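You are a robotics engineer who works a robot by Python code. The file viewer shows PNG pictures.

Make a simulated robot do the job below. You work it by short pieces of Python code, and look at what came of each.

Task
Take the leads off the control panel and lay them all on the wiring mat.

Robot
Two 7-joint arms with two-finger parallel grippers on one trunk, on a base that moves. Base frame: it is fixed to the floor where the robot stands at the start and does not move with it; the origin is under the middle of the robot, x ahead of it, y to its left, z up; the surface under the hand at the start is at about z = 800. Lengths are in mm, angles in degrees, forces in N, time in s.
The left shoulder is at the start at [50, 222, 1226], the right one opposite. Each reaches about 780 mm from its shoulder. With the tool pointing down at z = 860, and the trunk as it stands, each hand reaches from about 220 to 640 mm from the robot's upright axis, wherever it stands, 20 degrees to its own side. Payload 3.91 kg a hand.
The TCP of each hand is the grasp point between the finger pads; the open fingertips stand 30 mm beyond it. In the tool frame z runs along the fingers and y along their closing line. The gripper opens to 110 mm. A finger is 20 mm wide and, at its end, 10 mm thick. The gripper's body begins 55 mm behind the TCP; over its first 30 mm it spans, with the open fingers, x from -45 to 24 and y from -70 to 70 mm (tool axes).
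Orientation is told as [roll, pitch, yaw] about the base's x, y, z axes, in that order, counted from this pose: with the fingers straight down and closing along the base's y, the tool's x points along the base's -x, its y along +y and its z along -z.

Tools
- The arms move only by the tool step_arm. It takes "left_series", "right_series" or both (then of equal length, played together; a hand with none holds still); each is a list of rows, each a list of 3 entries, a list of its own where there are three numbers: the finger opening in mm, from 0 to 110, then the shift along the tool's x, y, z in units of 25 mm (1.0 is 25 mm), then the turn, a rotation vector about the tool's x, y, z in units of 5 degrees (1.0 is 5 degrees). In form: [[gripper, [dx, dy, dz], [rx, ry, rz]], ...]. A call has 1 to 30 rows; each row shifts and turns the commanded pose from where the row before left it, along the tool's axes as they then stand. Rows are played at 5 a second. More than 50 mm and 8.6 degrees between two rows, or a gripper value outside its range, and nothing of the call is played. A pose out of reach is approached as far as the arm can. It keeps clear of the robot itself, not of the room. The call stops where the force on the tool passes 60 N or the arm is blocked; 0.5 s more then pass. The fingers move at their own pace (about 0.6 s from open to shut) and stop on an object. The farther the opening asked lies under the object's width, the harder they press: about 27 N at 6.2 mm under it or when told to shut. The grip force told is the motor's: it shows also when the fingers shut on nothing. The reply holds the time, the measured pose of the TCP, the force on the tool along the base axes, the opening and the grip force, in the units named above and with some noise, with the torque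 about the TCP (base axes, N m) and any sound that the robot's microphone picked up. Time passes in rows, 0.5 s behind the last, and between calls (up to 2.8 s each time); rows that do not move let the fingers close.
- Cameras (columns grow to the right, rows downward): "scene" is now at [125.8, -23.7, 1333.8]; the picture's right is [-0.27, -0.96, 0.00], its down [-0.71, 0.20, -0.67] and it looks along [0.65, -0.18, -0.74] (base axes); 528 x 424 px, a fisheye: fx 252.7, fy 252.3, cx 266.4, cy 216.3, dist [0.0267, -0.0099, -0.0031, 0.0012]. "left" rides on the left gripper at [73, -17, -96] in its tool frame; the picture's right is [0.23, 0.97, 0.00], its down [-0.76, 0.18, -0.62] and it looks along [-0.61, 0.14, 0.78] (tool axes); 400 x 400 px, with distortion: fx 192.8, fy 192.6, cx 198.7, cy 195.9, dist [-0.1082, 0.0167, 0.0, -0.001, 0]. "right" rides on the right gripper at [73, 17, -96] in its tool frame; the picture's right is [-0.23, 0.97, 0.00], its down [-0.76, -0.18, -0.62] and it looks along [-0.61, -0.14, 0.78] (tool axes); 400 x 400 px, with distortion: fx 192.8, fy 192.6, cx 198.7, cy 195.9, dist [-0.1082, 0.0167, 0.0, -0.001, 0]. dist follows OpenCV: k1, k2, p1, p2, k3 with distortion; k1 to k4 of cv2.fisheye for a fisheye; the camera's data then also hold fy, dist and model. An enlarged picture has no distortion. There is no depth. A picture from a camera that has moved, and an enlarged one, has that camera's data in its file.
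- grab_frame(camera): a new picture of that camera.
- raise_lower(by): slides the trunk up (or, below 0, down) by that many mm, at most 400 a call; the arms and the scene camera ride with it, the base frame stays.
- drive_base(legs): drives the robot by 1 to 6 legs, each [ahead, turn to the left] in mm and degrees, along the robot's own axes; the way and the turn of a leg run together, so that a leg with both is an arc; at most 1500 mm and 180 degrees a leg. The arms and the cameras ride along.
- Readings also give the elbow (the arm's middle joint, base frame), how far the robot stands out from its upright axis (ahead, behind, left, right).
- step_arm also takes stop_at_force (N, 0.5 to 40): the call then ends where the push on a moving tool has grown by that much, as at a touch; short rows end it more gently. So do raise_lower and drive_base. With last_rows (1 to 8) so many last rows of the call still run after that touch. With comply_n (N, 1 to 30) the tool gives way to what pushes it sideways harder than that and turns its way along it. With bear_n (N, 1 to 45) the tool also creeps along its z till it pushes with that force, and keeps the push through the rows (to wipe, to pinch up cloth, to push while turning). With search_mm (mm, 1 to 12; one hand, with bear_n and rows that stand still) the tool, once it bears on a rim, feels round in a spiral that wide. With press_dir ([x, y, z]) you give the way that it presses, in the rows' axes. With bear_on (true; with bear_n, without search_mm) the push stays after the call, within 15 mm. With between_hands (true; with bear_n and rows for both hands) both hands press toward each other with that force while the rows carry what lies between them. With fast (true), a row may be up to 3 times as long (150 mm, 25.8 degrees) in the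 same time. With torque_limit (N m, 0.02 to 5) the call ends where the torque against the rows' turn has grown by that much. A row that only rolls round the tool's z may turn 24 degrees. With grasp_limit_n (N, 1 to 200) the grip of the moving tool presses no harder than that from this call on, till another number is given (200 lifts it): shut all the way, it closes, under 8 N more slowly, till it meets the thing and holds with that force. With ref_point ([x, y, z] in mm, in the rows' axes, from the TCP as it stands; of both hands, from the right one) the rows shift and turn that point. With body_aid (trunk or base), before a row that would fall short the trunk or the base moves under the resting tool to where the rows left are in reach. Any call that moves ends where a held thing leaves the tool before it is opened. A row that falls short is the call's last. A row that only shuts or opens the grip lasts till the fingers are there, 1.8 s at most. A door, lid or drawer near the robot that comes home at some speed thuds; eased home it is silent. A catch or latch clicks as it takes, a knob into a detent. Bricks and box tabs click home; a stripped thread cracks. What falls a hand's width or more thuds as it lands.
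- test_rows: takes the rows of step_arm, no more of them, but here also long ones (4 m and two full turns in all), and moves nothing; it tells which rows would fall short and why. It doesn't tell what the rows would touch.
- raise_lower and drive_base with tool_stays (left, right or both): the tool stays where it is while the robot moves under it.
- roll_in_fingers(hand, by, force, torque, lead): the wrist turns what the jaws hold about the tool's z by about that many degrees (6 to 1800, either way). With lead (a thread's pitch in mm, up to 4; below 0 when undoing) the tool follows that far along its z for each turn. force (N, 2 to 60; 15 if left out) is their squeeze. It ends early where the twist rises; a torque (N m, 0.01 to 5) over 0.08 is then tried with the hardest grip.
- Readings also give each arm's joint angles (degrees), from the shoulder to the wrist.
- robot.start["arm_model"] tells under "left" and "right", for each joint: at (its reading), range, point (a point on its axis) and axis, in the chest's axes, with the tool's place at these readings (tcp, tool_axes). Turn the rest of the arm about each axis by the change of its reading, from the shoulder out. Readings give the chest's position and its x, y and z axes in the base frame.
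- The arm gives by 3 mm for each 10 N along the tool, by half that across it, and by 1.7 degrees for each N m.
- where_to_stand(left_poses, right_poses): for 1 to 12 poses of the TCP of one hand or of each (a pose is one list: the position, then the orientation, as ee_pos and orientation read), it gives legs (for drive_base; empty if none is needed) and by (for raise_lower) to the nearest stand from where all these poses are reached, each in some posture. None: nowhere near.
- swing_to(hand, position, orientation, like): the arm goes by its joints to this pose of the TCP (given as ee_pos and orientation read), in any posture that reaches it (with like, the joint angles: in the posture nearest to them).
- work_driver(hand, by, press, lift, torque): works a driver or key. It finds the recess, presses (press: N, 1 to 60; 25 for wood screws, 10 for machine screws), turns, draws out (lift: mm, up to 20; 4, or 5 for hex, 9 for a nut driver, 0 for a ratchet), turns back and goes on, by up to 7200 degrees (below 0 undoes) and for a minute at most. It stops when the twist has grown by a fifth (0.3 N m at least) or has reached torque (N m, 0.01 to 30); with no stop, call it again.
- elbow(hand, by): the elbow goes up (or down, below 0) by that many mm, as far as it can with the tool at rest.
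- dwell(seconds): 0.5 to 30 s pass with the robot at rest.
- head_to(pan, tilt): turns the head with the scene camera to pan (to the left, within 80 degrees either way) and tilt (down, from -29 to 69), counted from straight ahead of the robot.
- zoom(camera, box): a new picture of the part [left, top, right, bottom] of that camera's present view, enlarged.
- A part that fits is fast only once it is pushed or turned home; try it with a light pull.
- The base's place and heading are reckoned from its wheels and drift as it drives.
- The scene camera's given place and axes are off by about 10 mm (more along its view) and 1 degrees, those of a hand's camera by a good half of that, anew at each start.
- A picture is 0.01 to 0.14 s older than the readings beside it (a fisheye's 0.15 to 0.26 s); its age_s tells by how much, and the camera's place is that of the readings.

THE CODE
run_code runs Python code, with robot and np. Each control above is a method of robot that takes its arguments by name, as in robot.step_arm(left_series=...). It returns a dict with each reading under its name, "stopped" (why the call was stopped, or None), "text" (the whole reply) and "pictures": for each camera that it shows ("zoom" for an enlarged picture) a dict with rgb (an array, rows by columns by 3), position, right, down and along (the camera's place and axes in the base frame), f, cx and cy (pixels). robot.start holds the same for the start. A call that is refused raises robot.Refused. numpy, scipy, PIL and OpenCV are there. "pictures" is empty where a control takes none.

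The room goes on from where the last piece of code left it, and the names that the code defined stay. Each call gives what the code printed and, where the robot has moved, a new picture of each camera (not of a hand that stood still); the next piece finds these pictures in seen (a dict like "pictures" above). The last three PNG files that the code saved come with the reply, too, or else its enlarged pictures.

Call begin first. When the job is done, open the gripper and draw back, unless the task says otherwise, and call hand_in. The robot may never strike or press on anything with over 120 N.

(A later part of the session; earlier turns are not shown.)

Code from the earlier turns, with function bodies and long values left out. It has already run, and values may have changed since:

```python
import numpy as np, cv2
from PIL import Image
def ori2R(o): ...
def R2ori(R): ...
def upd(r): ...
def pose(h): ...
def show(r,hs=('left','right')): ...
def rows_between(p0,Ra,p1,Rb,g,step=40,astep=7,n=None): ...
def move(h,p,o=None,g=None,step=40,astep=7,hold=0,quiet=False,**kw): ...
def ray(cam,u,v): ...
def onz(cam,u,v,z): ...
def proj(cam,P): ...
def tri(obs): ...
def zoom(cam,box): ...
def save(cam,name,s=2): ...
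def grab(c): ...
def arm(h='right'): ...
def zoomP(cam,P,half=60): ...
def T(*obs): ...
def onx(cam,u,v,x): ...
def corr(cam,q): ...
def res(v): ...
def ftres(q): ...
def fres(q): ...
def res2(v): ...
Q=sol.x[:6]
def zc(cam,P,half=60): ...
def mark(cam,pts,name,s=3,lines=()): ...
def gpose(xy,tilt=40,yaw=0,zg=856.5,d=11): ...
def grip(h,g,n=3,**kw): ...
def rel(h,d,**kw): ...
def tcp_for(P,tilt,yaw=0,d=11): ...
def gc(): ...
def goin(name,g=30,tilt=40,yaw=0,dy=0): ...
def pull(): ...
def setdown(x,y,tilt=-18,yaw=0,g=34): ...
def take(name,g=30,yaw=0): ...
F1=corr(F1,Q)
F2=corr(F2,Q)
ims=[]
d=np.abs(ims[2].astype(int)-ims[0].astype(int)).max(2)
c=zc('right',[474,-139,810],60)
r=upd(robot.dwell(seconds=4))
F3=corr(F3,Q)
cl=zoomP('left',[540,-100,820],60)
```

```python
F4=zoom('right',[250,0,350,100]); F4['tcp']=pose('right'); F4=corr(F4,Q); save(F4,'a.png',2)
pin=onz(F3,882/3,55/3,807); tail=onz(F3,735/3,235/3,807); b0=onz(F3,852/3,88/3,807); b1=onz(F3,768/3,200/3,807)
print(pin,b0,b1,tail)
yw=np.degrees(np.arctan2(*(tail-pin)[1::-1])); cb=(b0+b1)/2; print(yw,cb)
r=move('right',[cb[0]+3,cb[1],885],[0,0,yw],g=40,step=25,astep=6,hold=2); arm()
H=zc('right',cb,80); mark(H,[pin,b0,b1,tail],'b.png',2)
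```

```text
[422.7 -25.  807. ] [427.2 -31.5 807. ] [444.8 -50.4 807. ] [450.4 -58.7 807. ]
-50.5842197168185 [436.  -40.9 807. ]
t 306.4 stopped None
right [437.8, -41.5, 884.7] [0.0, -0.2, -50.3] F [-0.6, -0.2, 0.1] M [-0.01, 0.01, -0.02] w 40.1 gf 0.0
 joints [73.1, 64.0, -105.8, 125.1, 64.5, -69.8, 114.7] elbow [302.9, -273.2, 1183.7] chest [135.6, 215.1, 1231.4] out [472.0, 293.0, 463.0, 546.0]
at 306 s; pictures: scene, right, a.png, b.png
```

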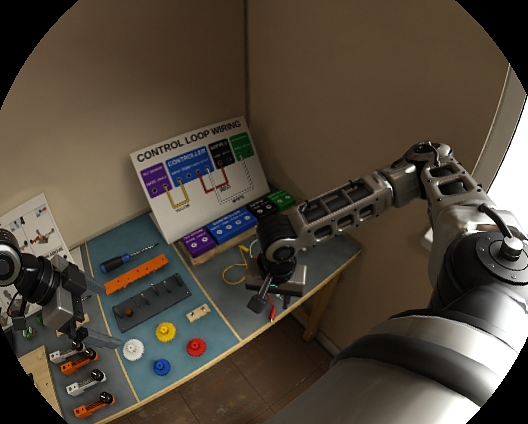

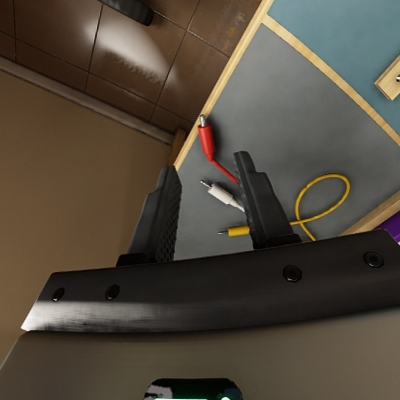

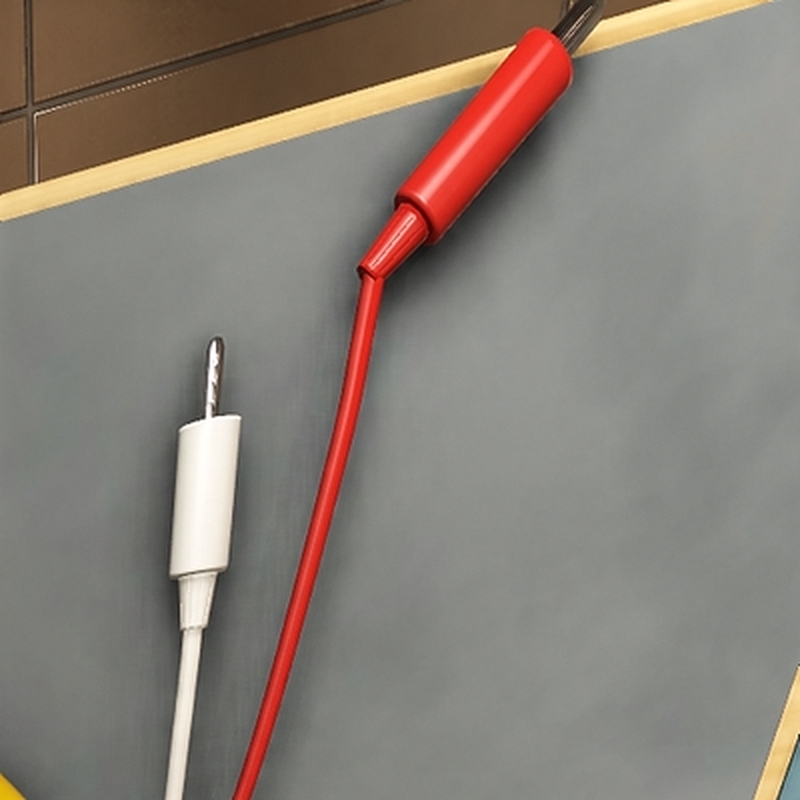

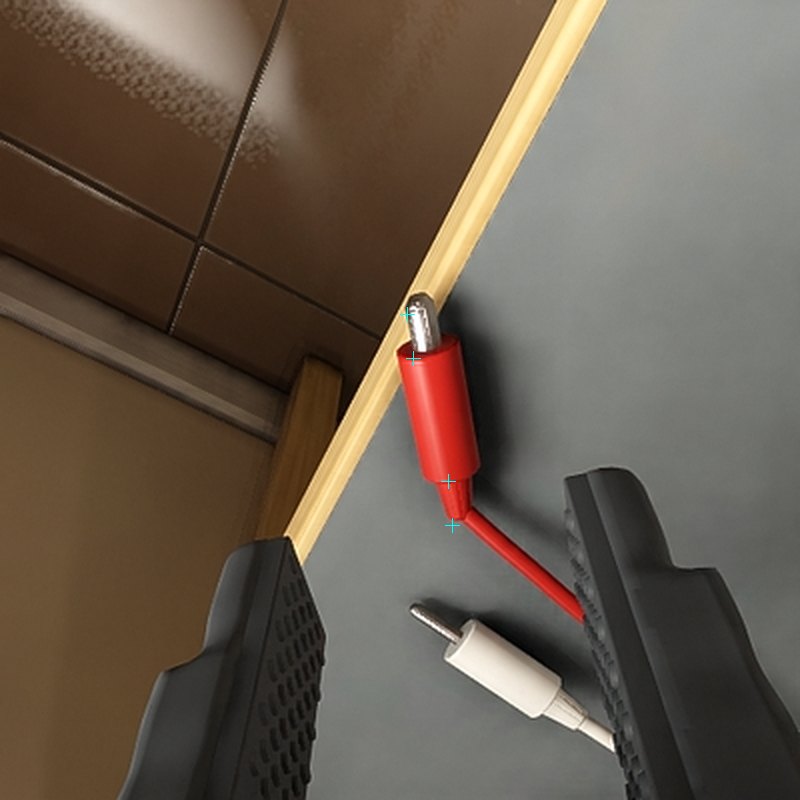

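```python
b0=onz(H,428/2,350/2,807); b1=onz(H,452/2,476/2,807); cb=(b0+b1)/2; yw=np.degrees(np.arctan2(*(b1-b0)[1::-1])); print(b0,b1,yw)
r=move('right',[cb[0]+1,cb[1]-1,850],[0,0,yw],g=36,step=8,hold=1)
r=move('right',[cb[0]+1,cb[1]-1,833.5],[0,0,yw],step=3,hold=2,stop_at_force=3)
c=zc('right',cb,60); save(c,'a.png',2)
r=grip('right',4,4)
if 8<r['right_gripper_width']<14:
    r=rel('right',[0,0,12],step=4)
    r=move('right',[482,-8,845],[0,0,-5],step=6,astep=3,hold=3)
c=zc('scene',[540,-80,830],60); save(c,'b.png',2)
cl=zoomP('left',[540,-100,820],60); save(cl,'c.png',2)
```

```text
[429.1 -29.  807. ] [445. -49. 807.] -51.494410245076516
t 307.9 stopped None
right [438.7, -41.0, 849.5] [-0.1, 0.3, -51.4] F [-0.7, -0.2, 0.0] M [0.02, -0.05, -0.01] w 35.6 gf 0.0
t 309.7 stopped None
right [437.9, -39.4, 832.5] [-0.1, -0.2, -51.5] F [0.1, -0.7, 0.3] M [0.0, -0.01, 0.0] w 35.6 gf 0.0
t 311.1 stopped None
right [437.9, -39.4, 832.6] [-0.1, -0.2, -51.5] F [-0.4, 0.5, 0.0] M [-0.03, 0.02, 0.03] w 10.9 gf 20.2
t 312.1 stopped None
right [437.9, -41.2, 846.2] [-0.1, -0.2, -51.5] F [1.0, 0.0, 0.1] M [-0.01, 0.01, -0.01] w 10.9 gf 20.7
t 316.0 stopped None
right [481.3, -4.7, 846.3] [-0.2, 0.0, -5.3] F [0.4, 0.2, -0.1] M [-0.02, 0.0, -0.01] w 10.9 gf 20.2
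at 316 s; pictures: scene, right, a.png, b.png, c.png
```

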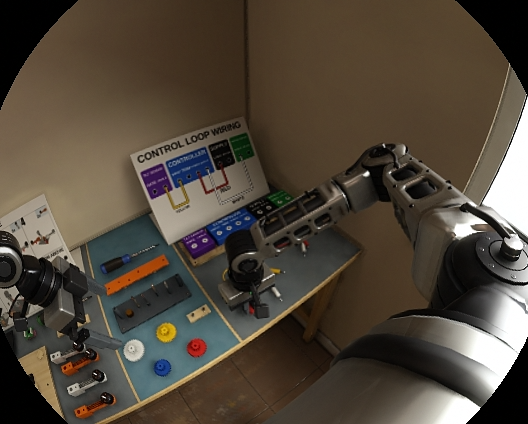

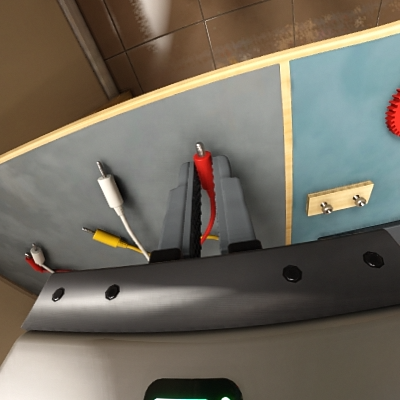

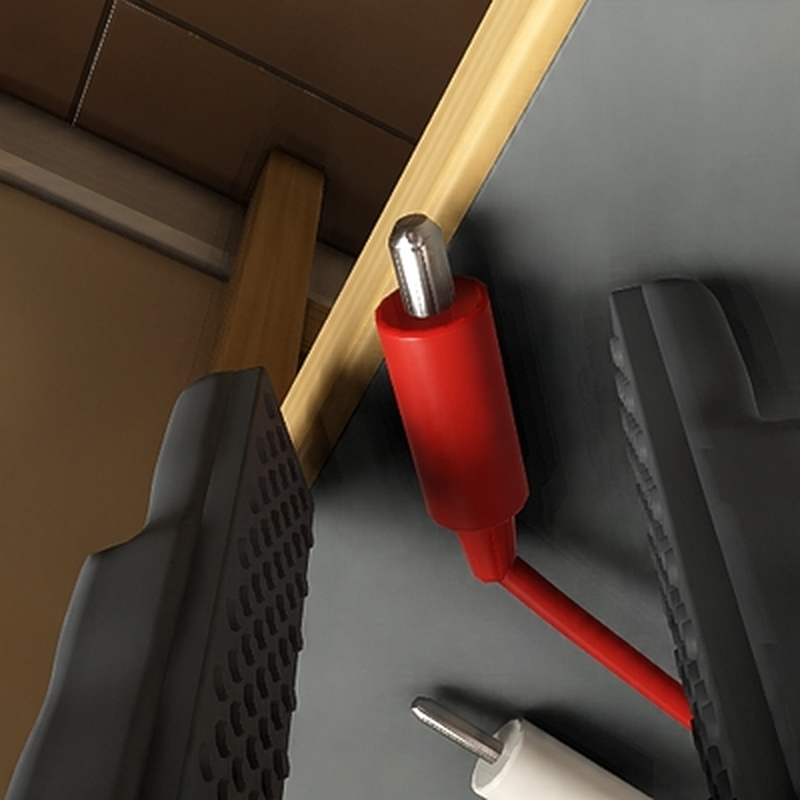

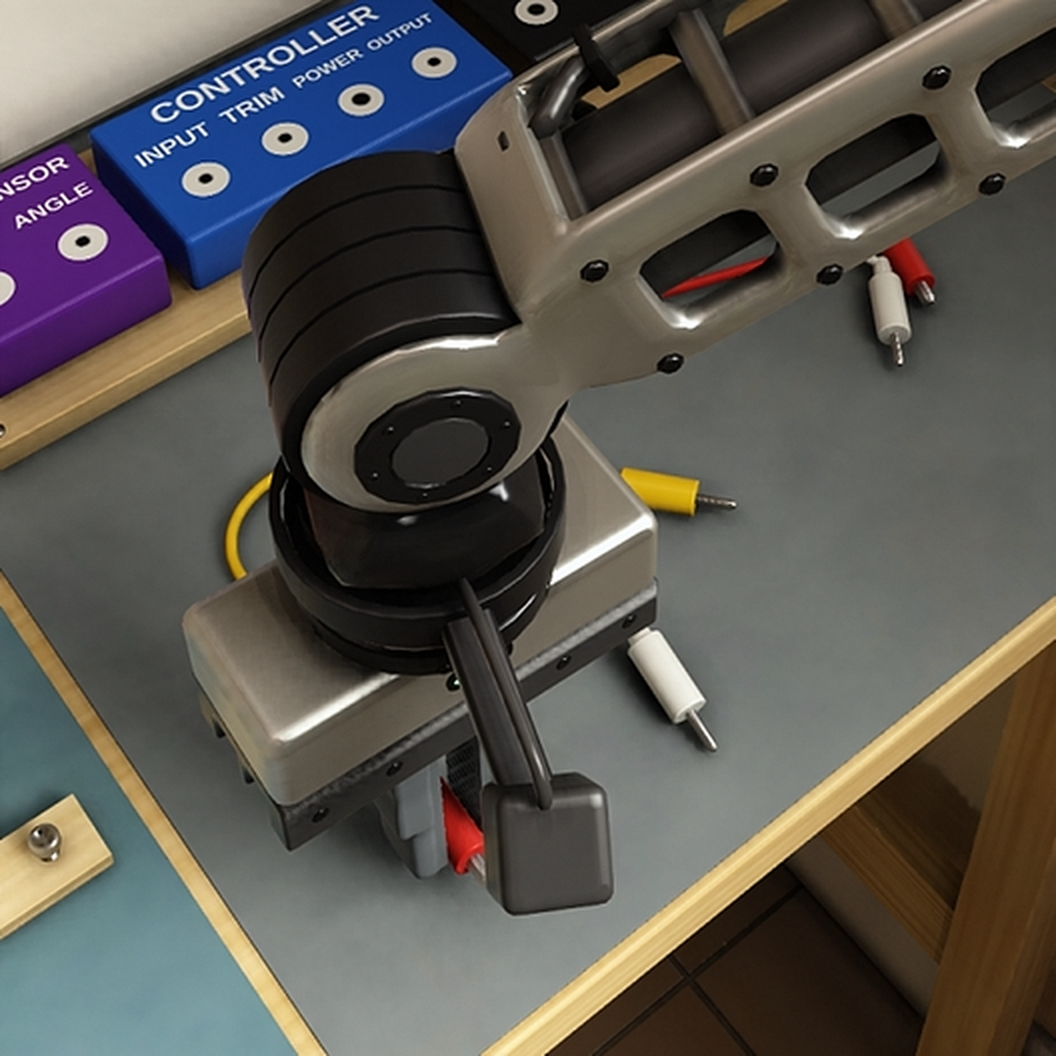

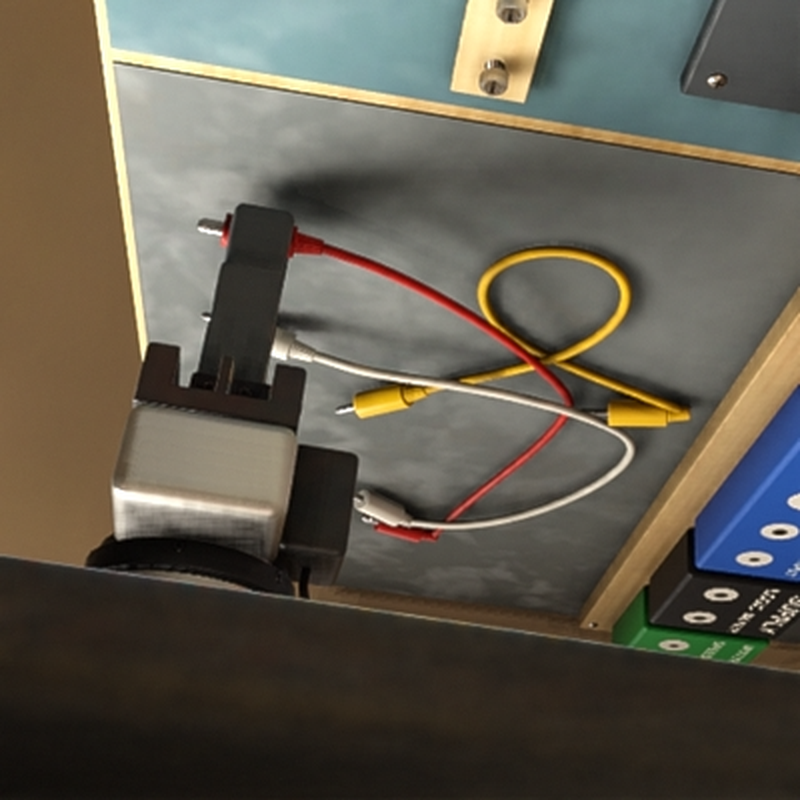

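```python
r=move('right',[490,-10,843],[0,0,-12],step=4,astep=2,hold=2)
r=move('right',[490,-10,832],[0,0,-12],step=2,stop_at_force=2.5,hold=3)
grip('right',15,5); grip('right',22,5); grip('right',36,5)
r=rel('right',[0,0,50],step=5)
r=move('right',[520,-170,1030],[0,0,0],g=110,step=20,astep=4,hold=5)
ims=[]
for i in range(3):
    z=zoom('right',[110,0,370,220]); ims.append(np.asarray(z['rgb']))
    if i<2: r=upd(robot.dwell(seconds=15))
z['tcp']=pose('right'); F5=corr(z,Q)
Image.fromarray(np.concatenate(ims,1).astype(np.uint8)).resize((1800,600),Image.LANCZOS).save('a.png')
save(F5,'b.png',3)
cl=zoomP('left',[540,-100,820],60); save(cl,'c.png',2)
```

```text
t 317.3 stopped None
right [491.9, -11.9, 841.6] [0.1, -0.3, -11.8] F [0.5, 0.0, -1.0] M [-0.03, 0.01, 0.02] w 10.9 gf 20.3
t 319.0 stopped stopped in row 6 (right hand): the force on the tool changed by as much as was asked; the commanded pose now lies on the row's line, as far along as the tool got
right [487.6, -9.8, 832.8] [0.3, 0.2, -11.8] F [0.9, -0.7, 0.8] M [-0.01, -0.01, -0.03] w 10.9 gf 20.6
t 320.4 stopped None
right [487.6, -9.8, 832.8] [0.3, 0.2, -11.8] F [-0.7, 0.8, -0.4] M [-0.03, 0.0, 0.02] w 15.2 gf 0.1
t 321.8 stopped None
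right [487.6, -9.8, 832.8] [0.3, 0.2, -11.8] F [0.7, 0.7, -0.1] M [0.0, 0.03, 0.01] w 22.0 gf 0.0
t 323.2 stopped None
right [487.6, -9.8, 832.8] [0.3, 0.2, -11.8] F [1.1, 0.6, -1.0] M [0.02, 0.0, 0.03] w 35.8 gf 0.1
t 325.6 stopped None
right [488.5, -12.3, 883.1] [0.4, 0.2, -11.8] F [0.2, -0.7, 0.4] M [0.0, 0.02, -0.02] w 35.8 gf 0.0
t 328.9 stopped None
right [521.1, -167.9, 1030.7] [0.0, -0.3, -0.1] F [-0.2, -1.2, -1.2] M [0.0, 0.03, 0.0] w 109.7 gf 0.0
at 359 s; pictures: scene, right, a.png, b.png, c.png
```

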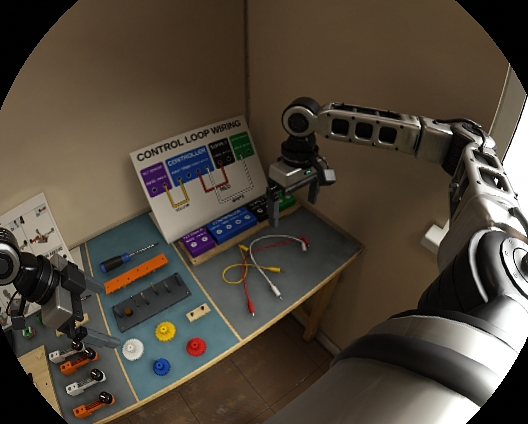

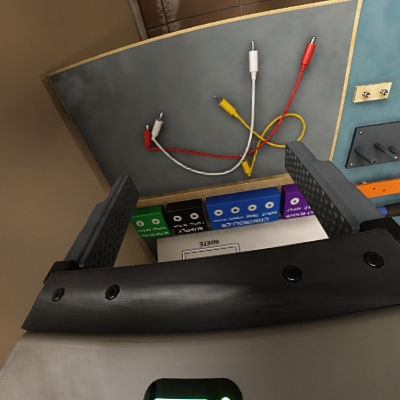

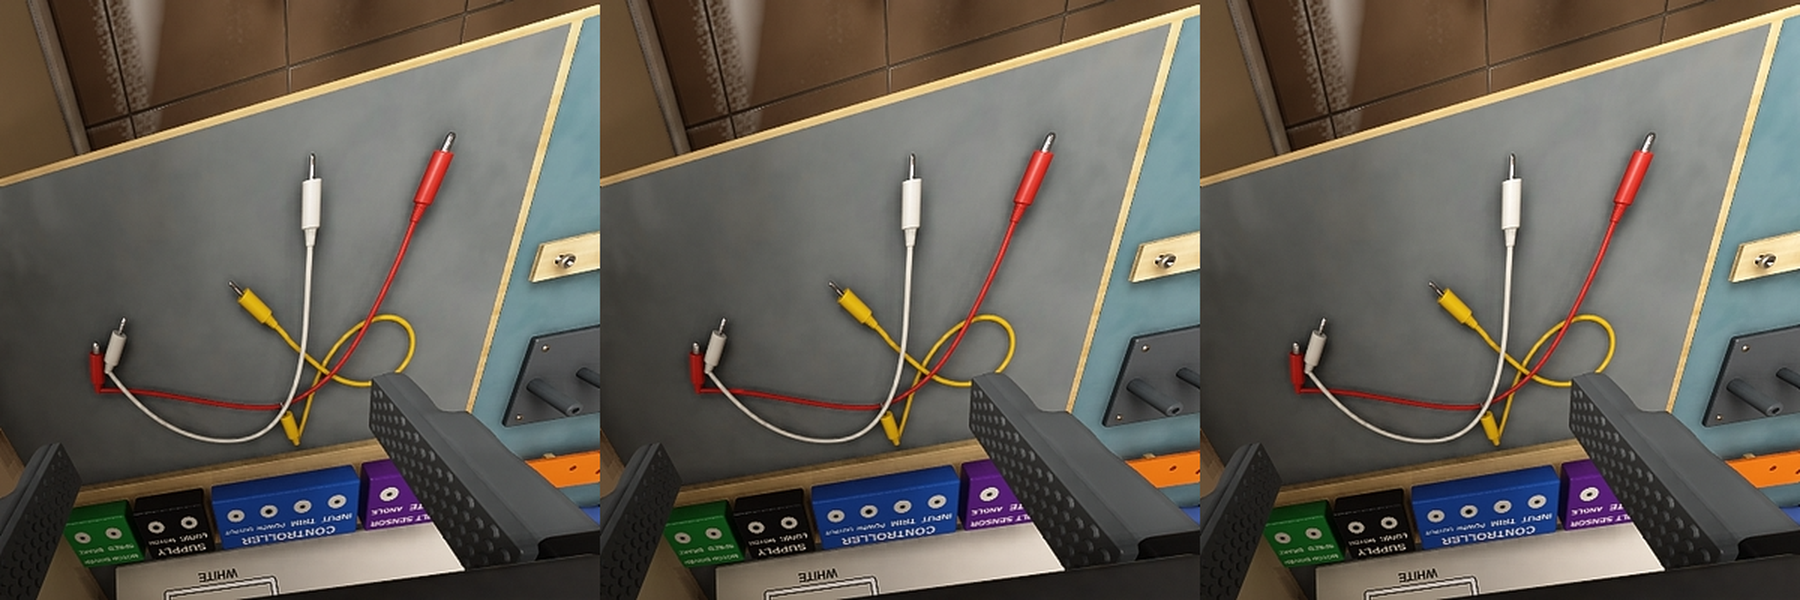

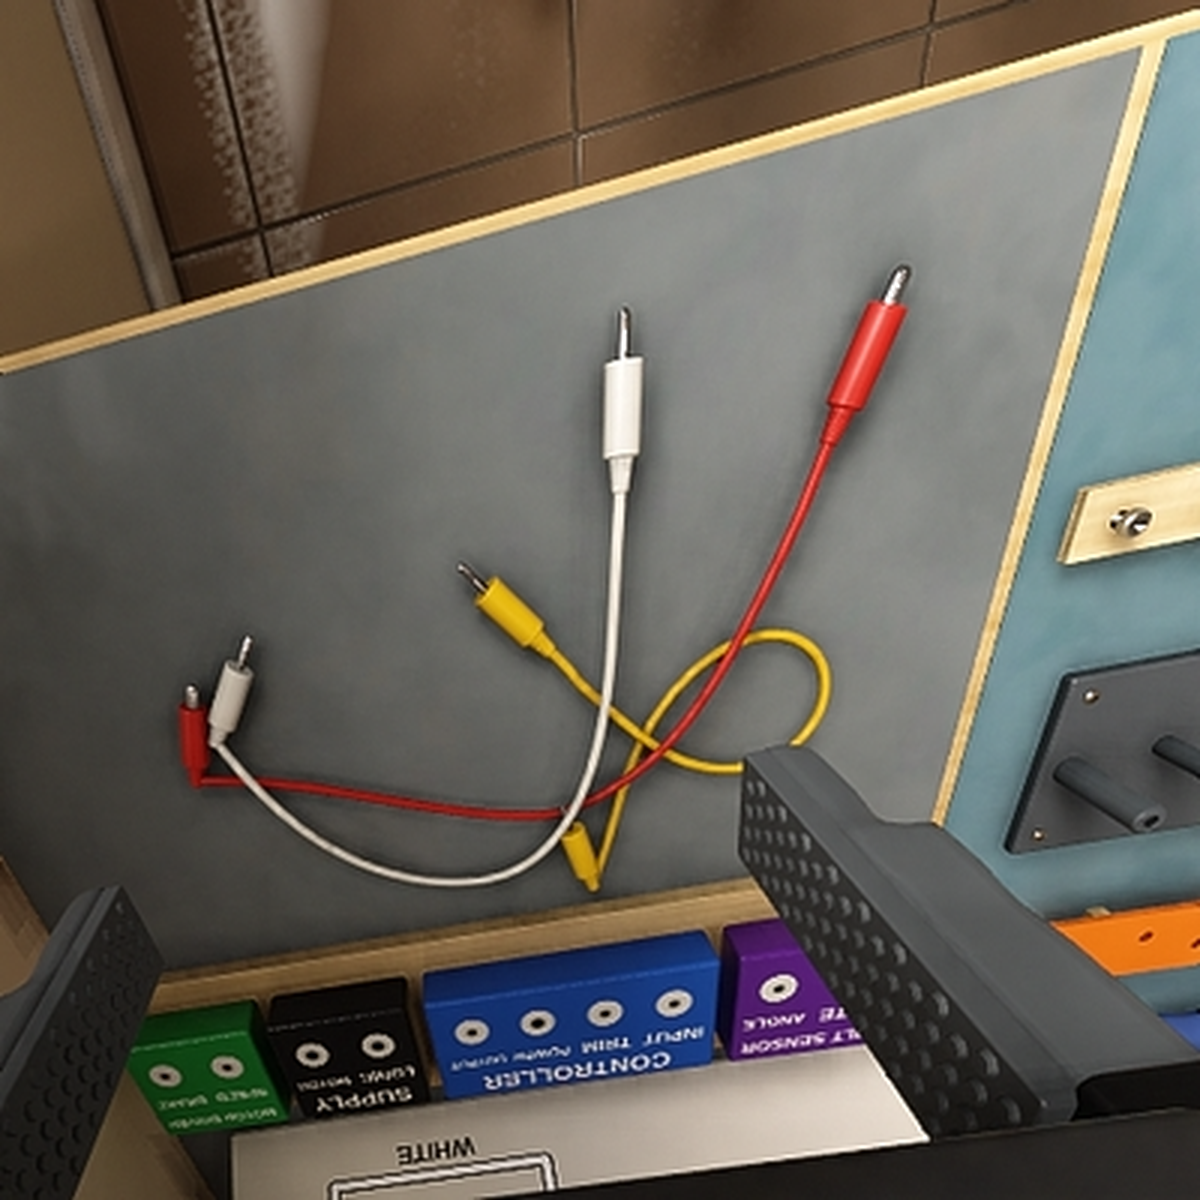

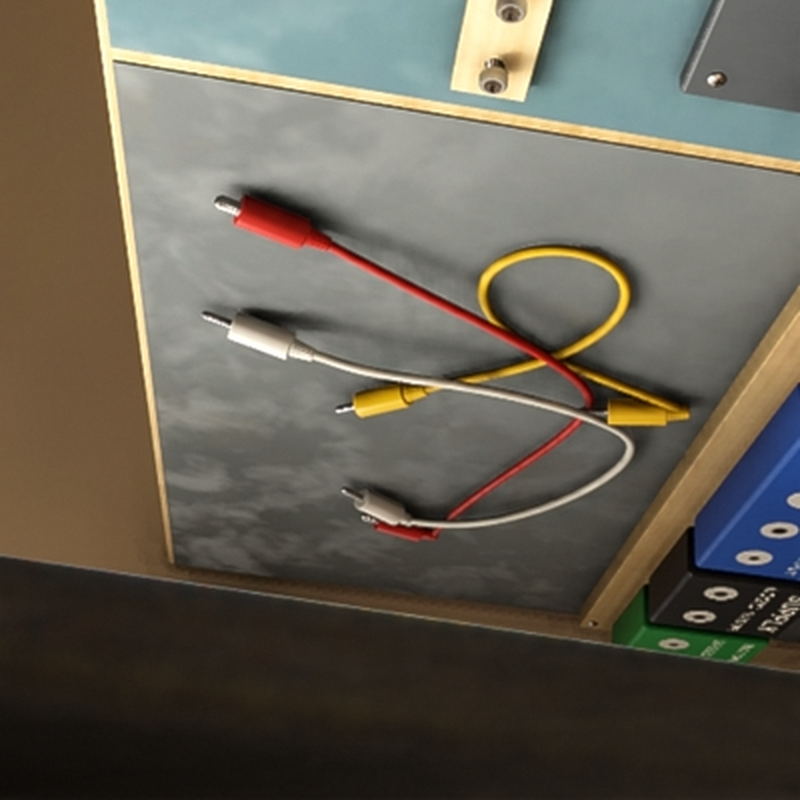

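```python
r=move('right',[480,-170,1100],[0,0,0],g=110,step=15,hold=3); arm()
r=upd(robot.dwell(seconds=5))
c=zoom('scene',[100,110,370,380]); save(c,'a.png',2)
```

```text
t 360.8 stopped None
right [478.4, -169.4, 1101.0] [0.0, 0.3, -0.2] F [0.6, -0.2, 0.3] M [0.02, -0.01, 0.0] w 109.7 gf 0.0
 joints [100.1, 81.1, -88.7, 114.7, 96.4, -99.8, 31.9] elbow [224.6, -304.2, 1239.4] chest [135.9, 215.1, 1229.8] out [472.0, 293.0, 463.0, 574.0]
at 366 s; pictures: scene, right, a.png
```

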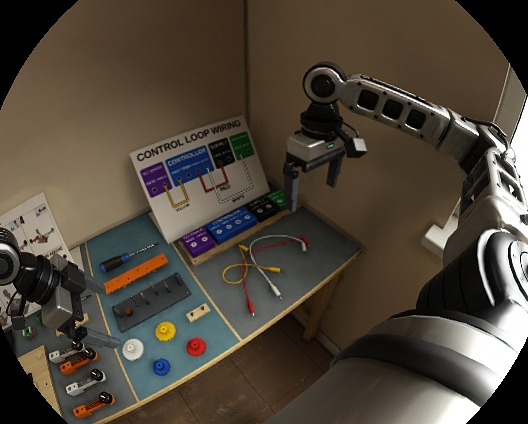

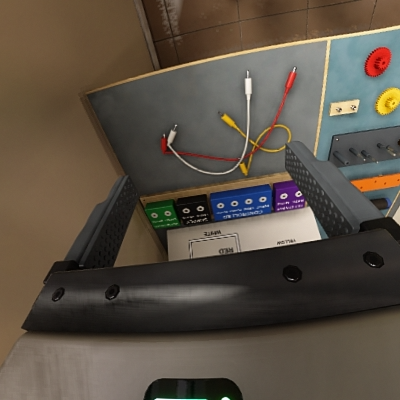

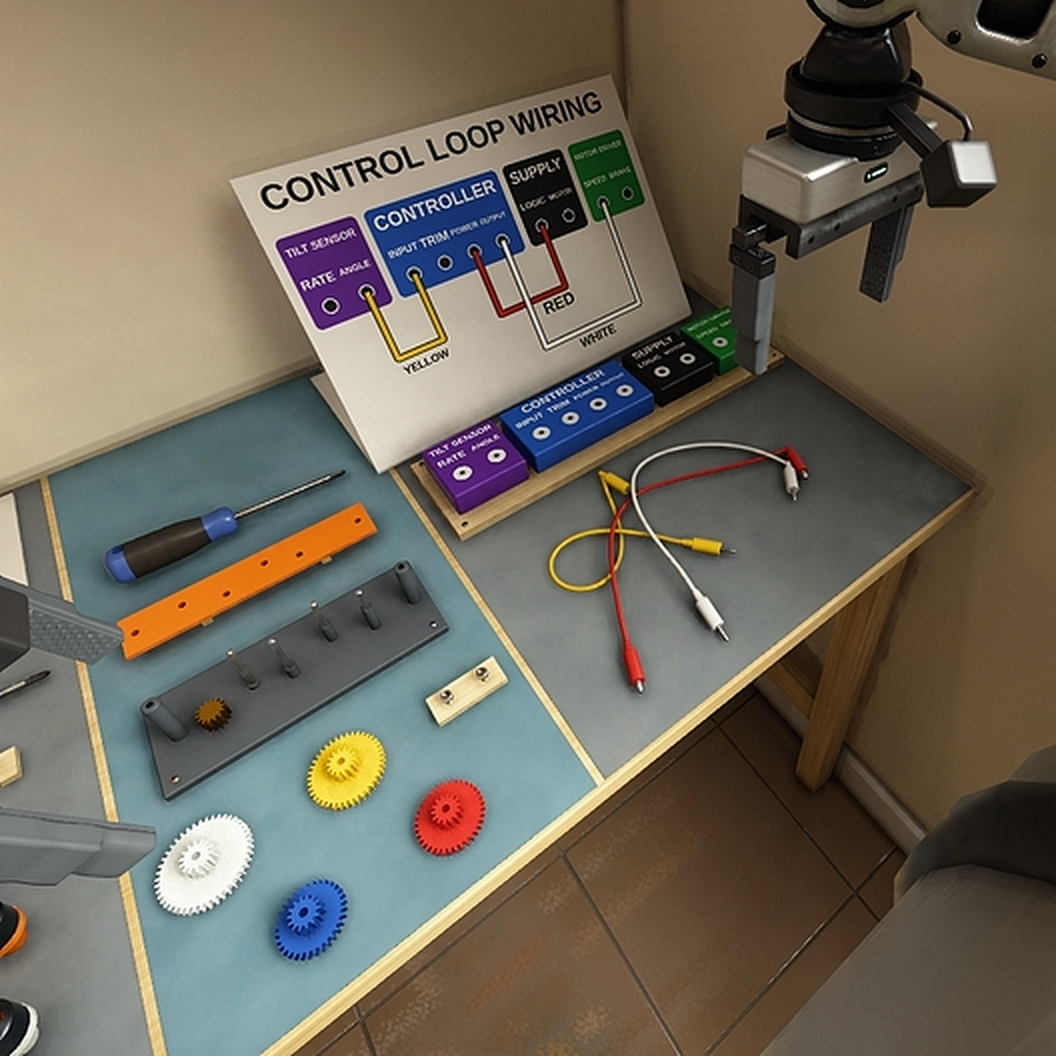

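Request:
hand_in()

```text
Handed in.
```

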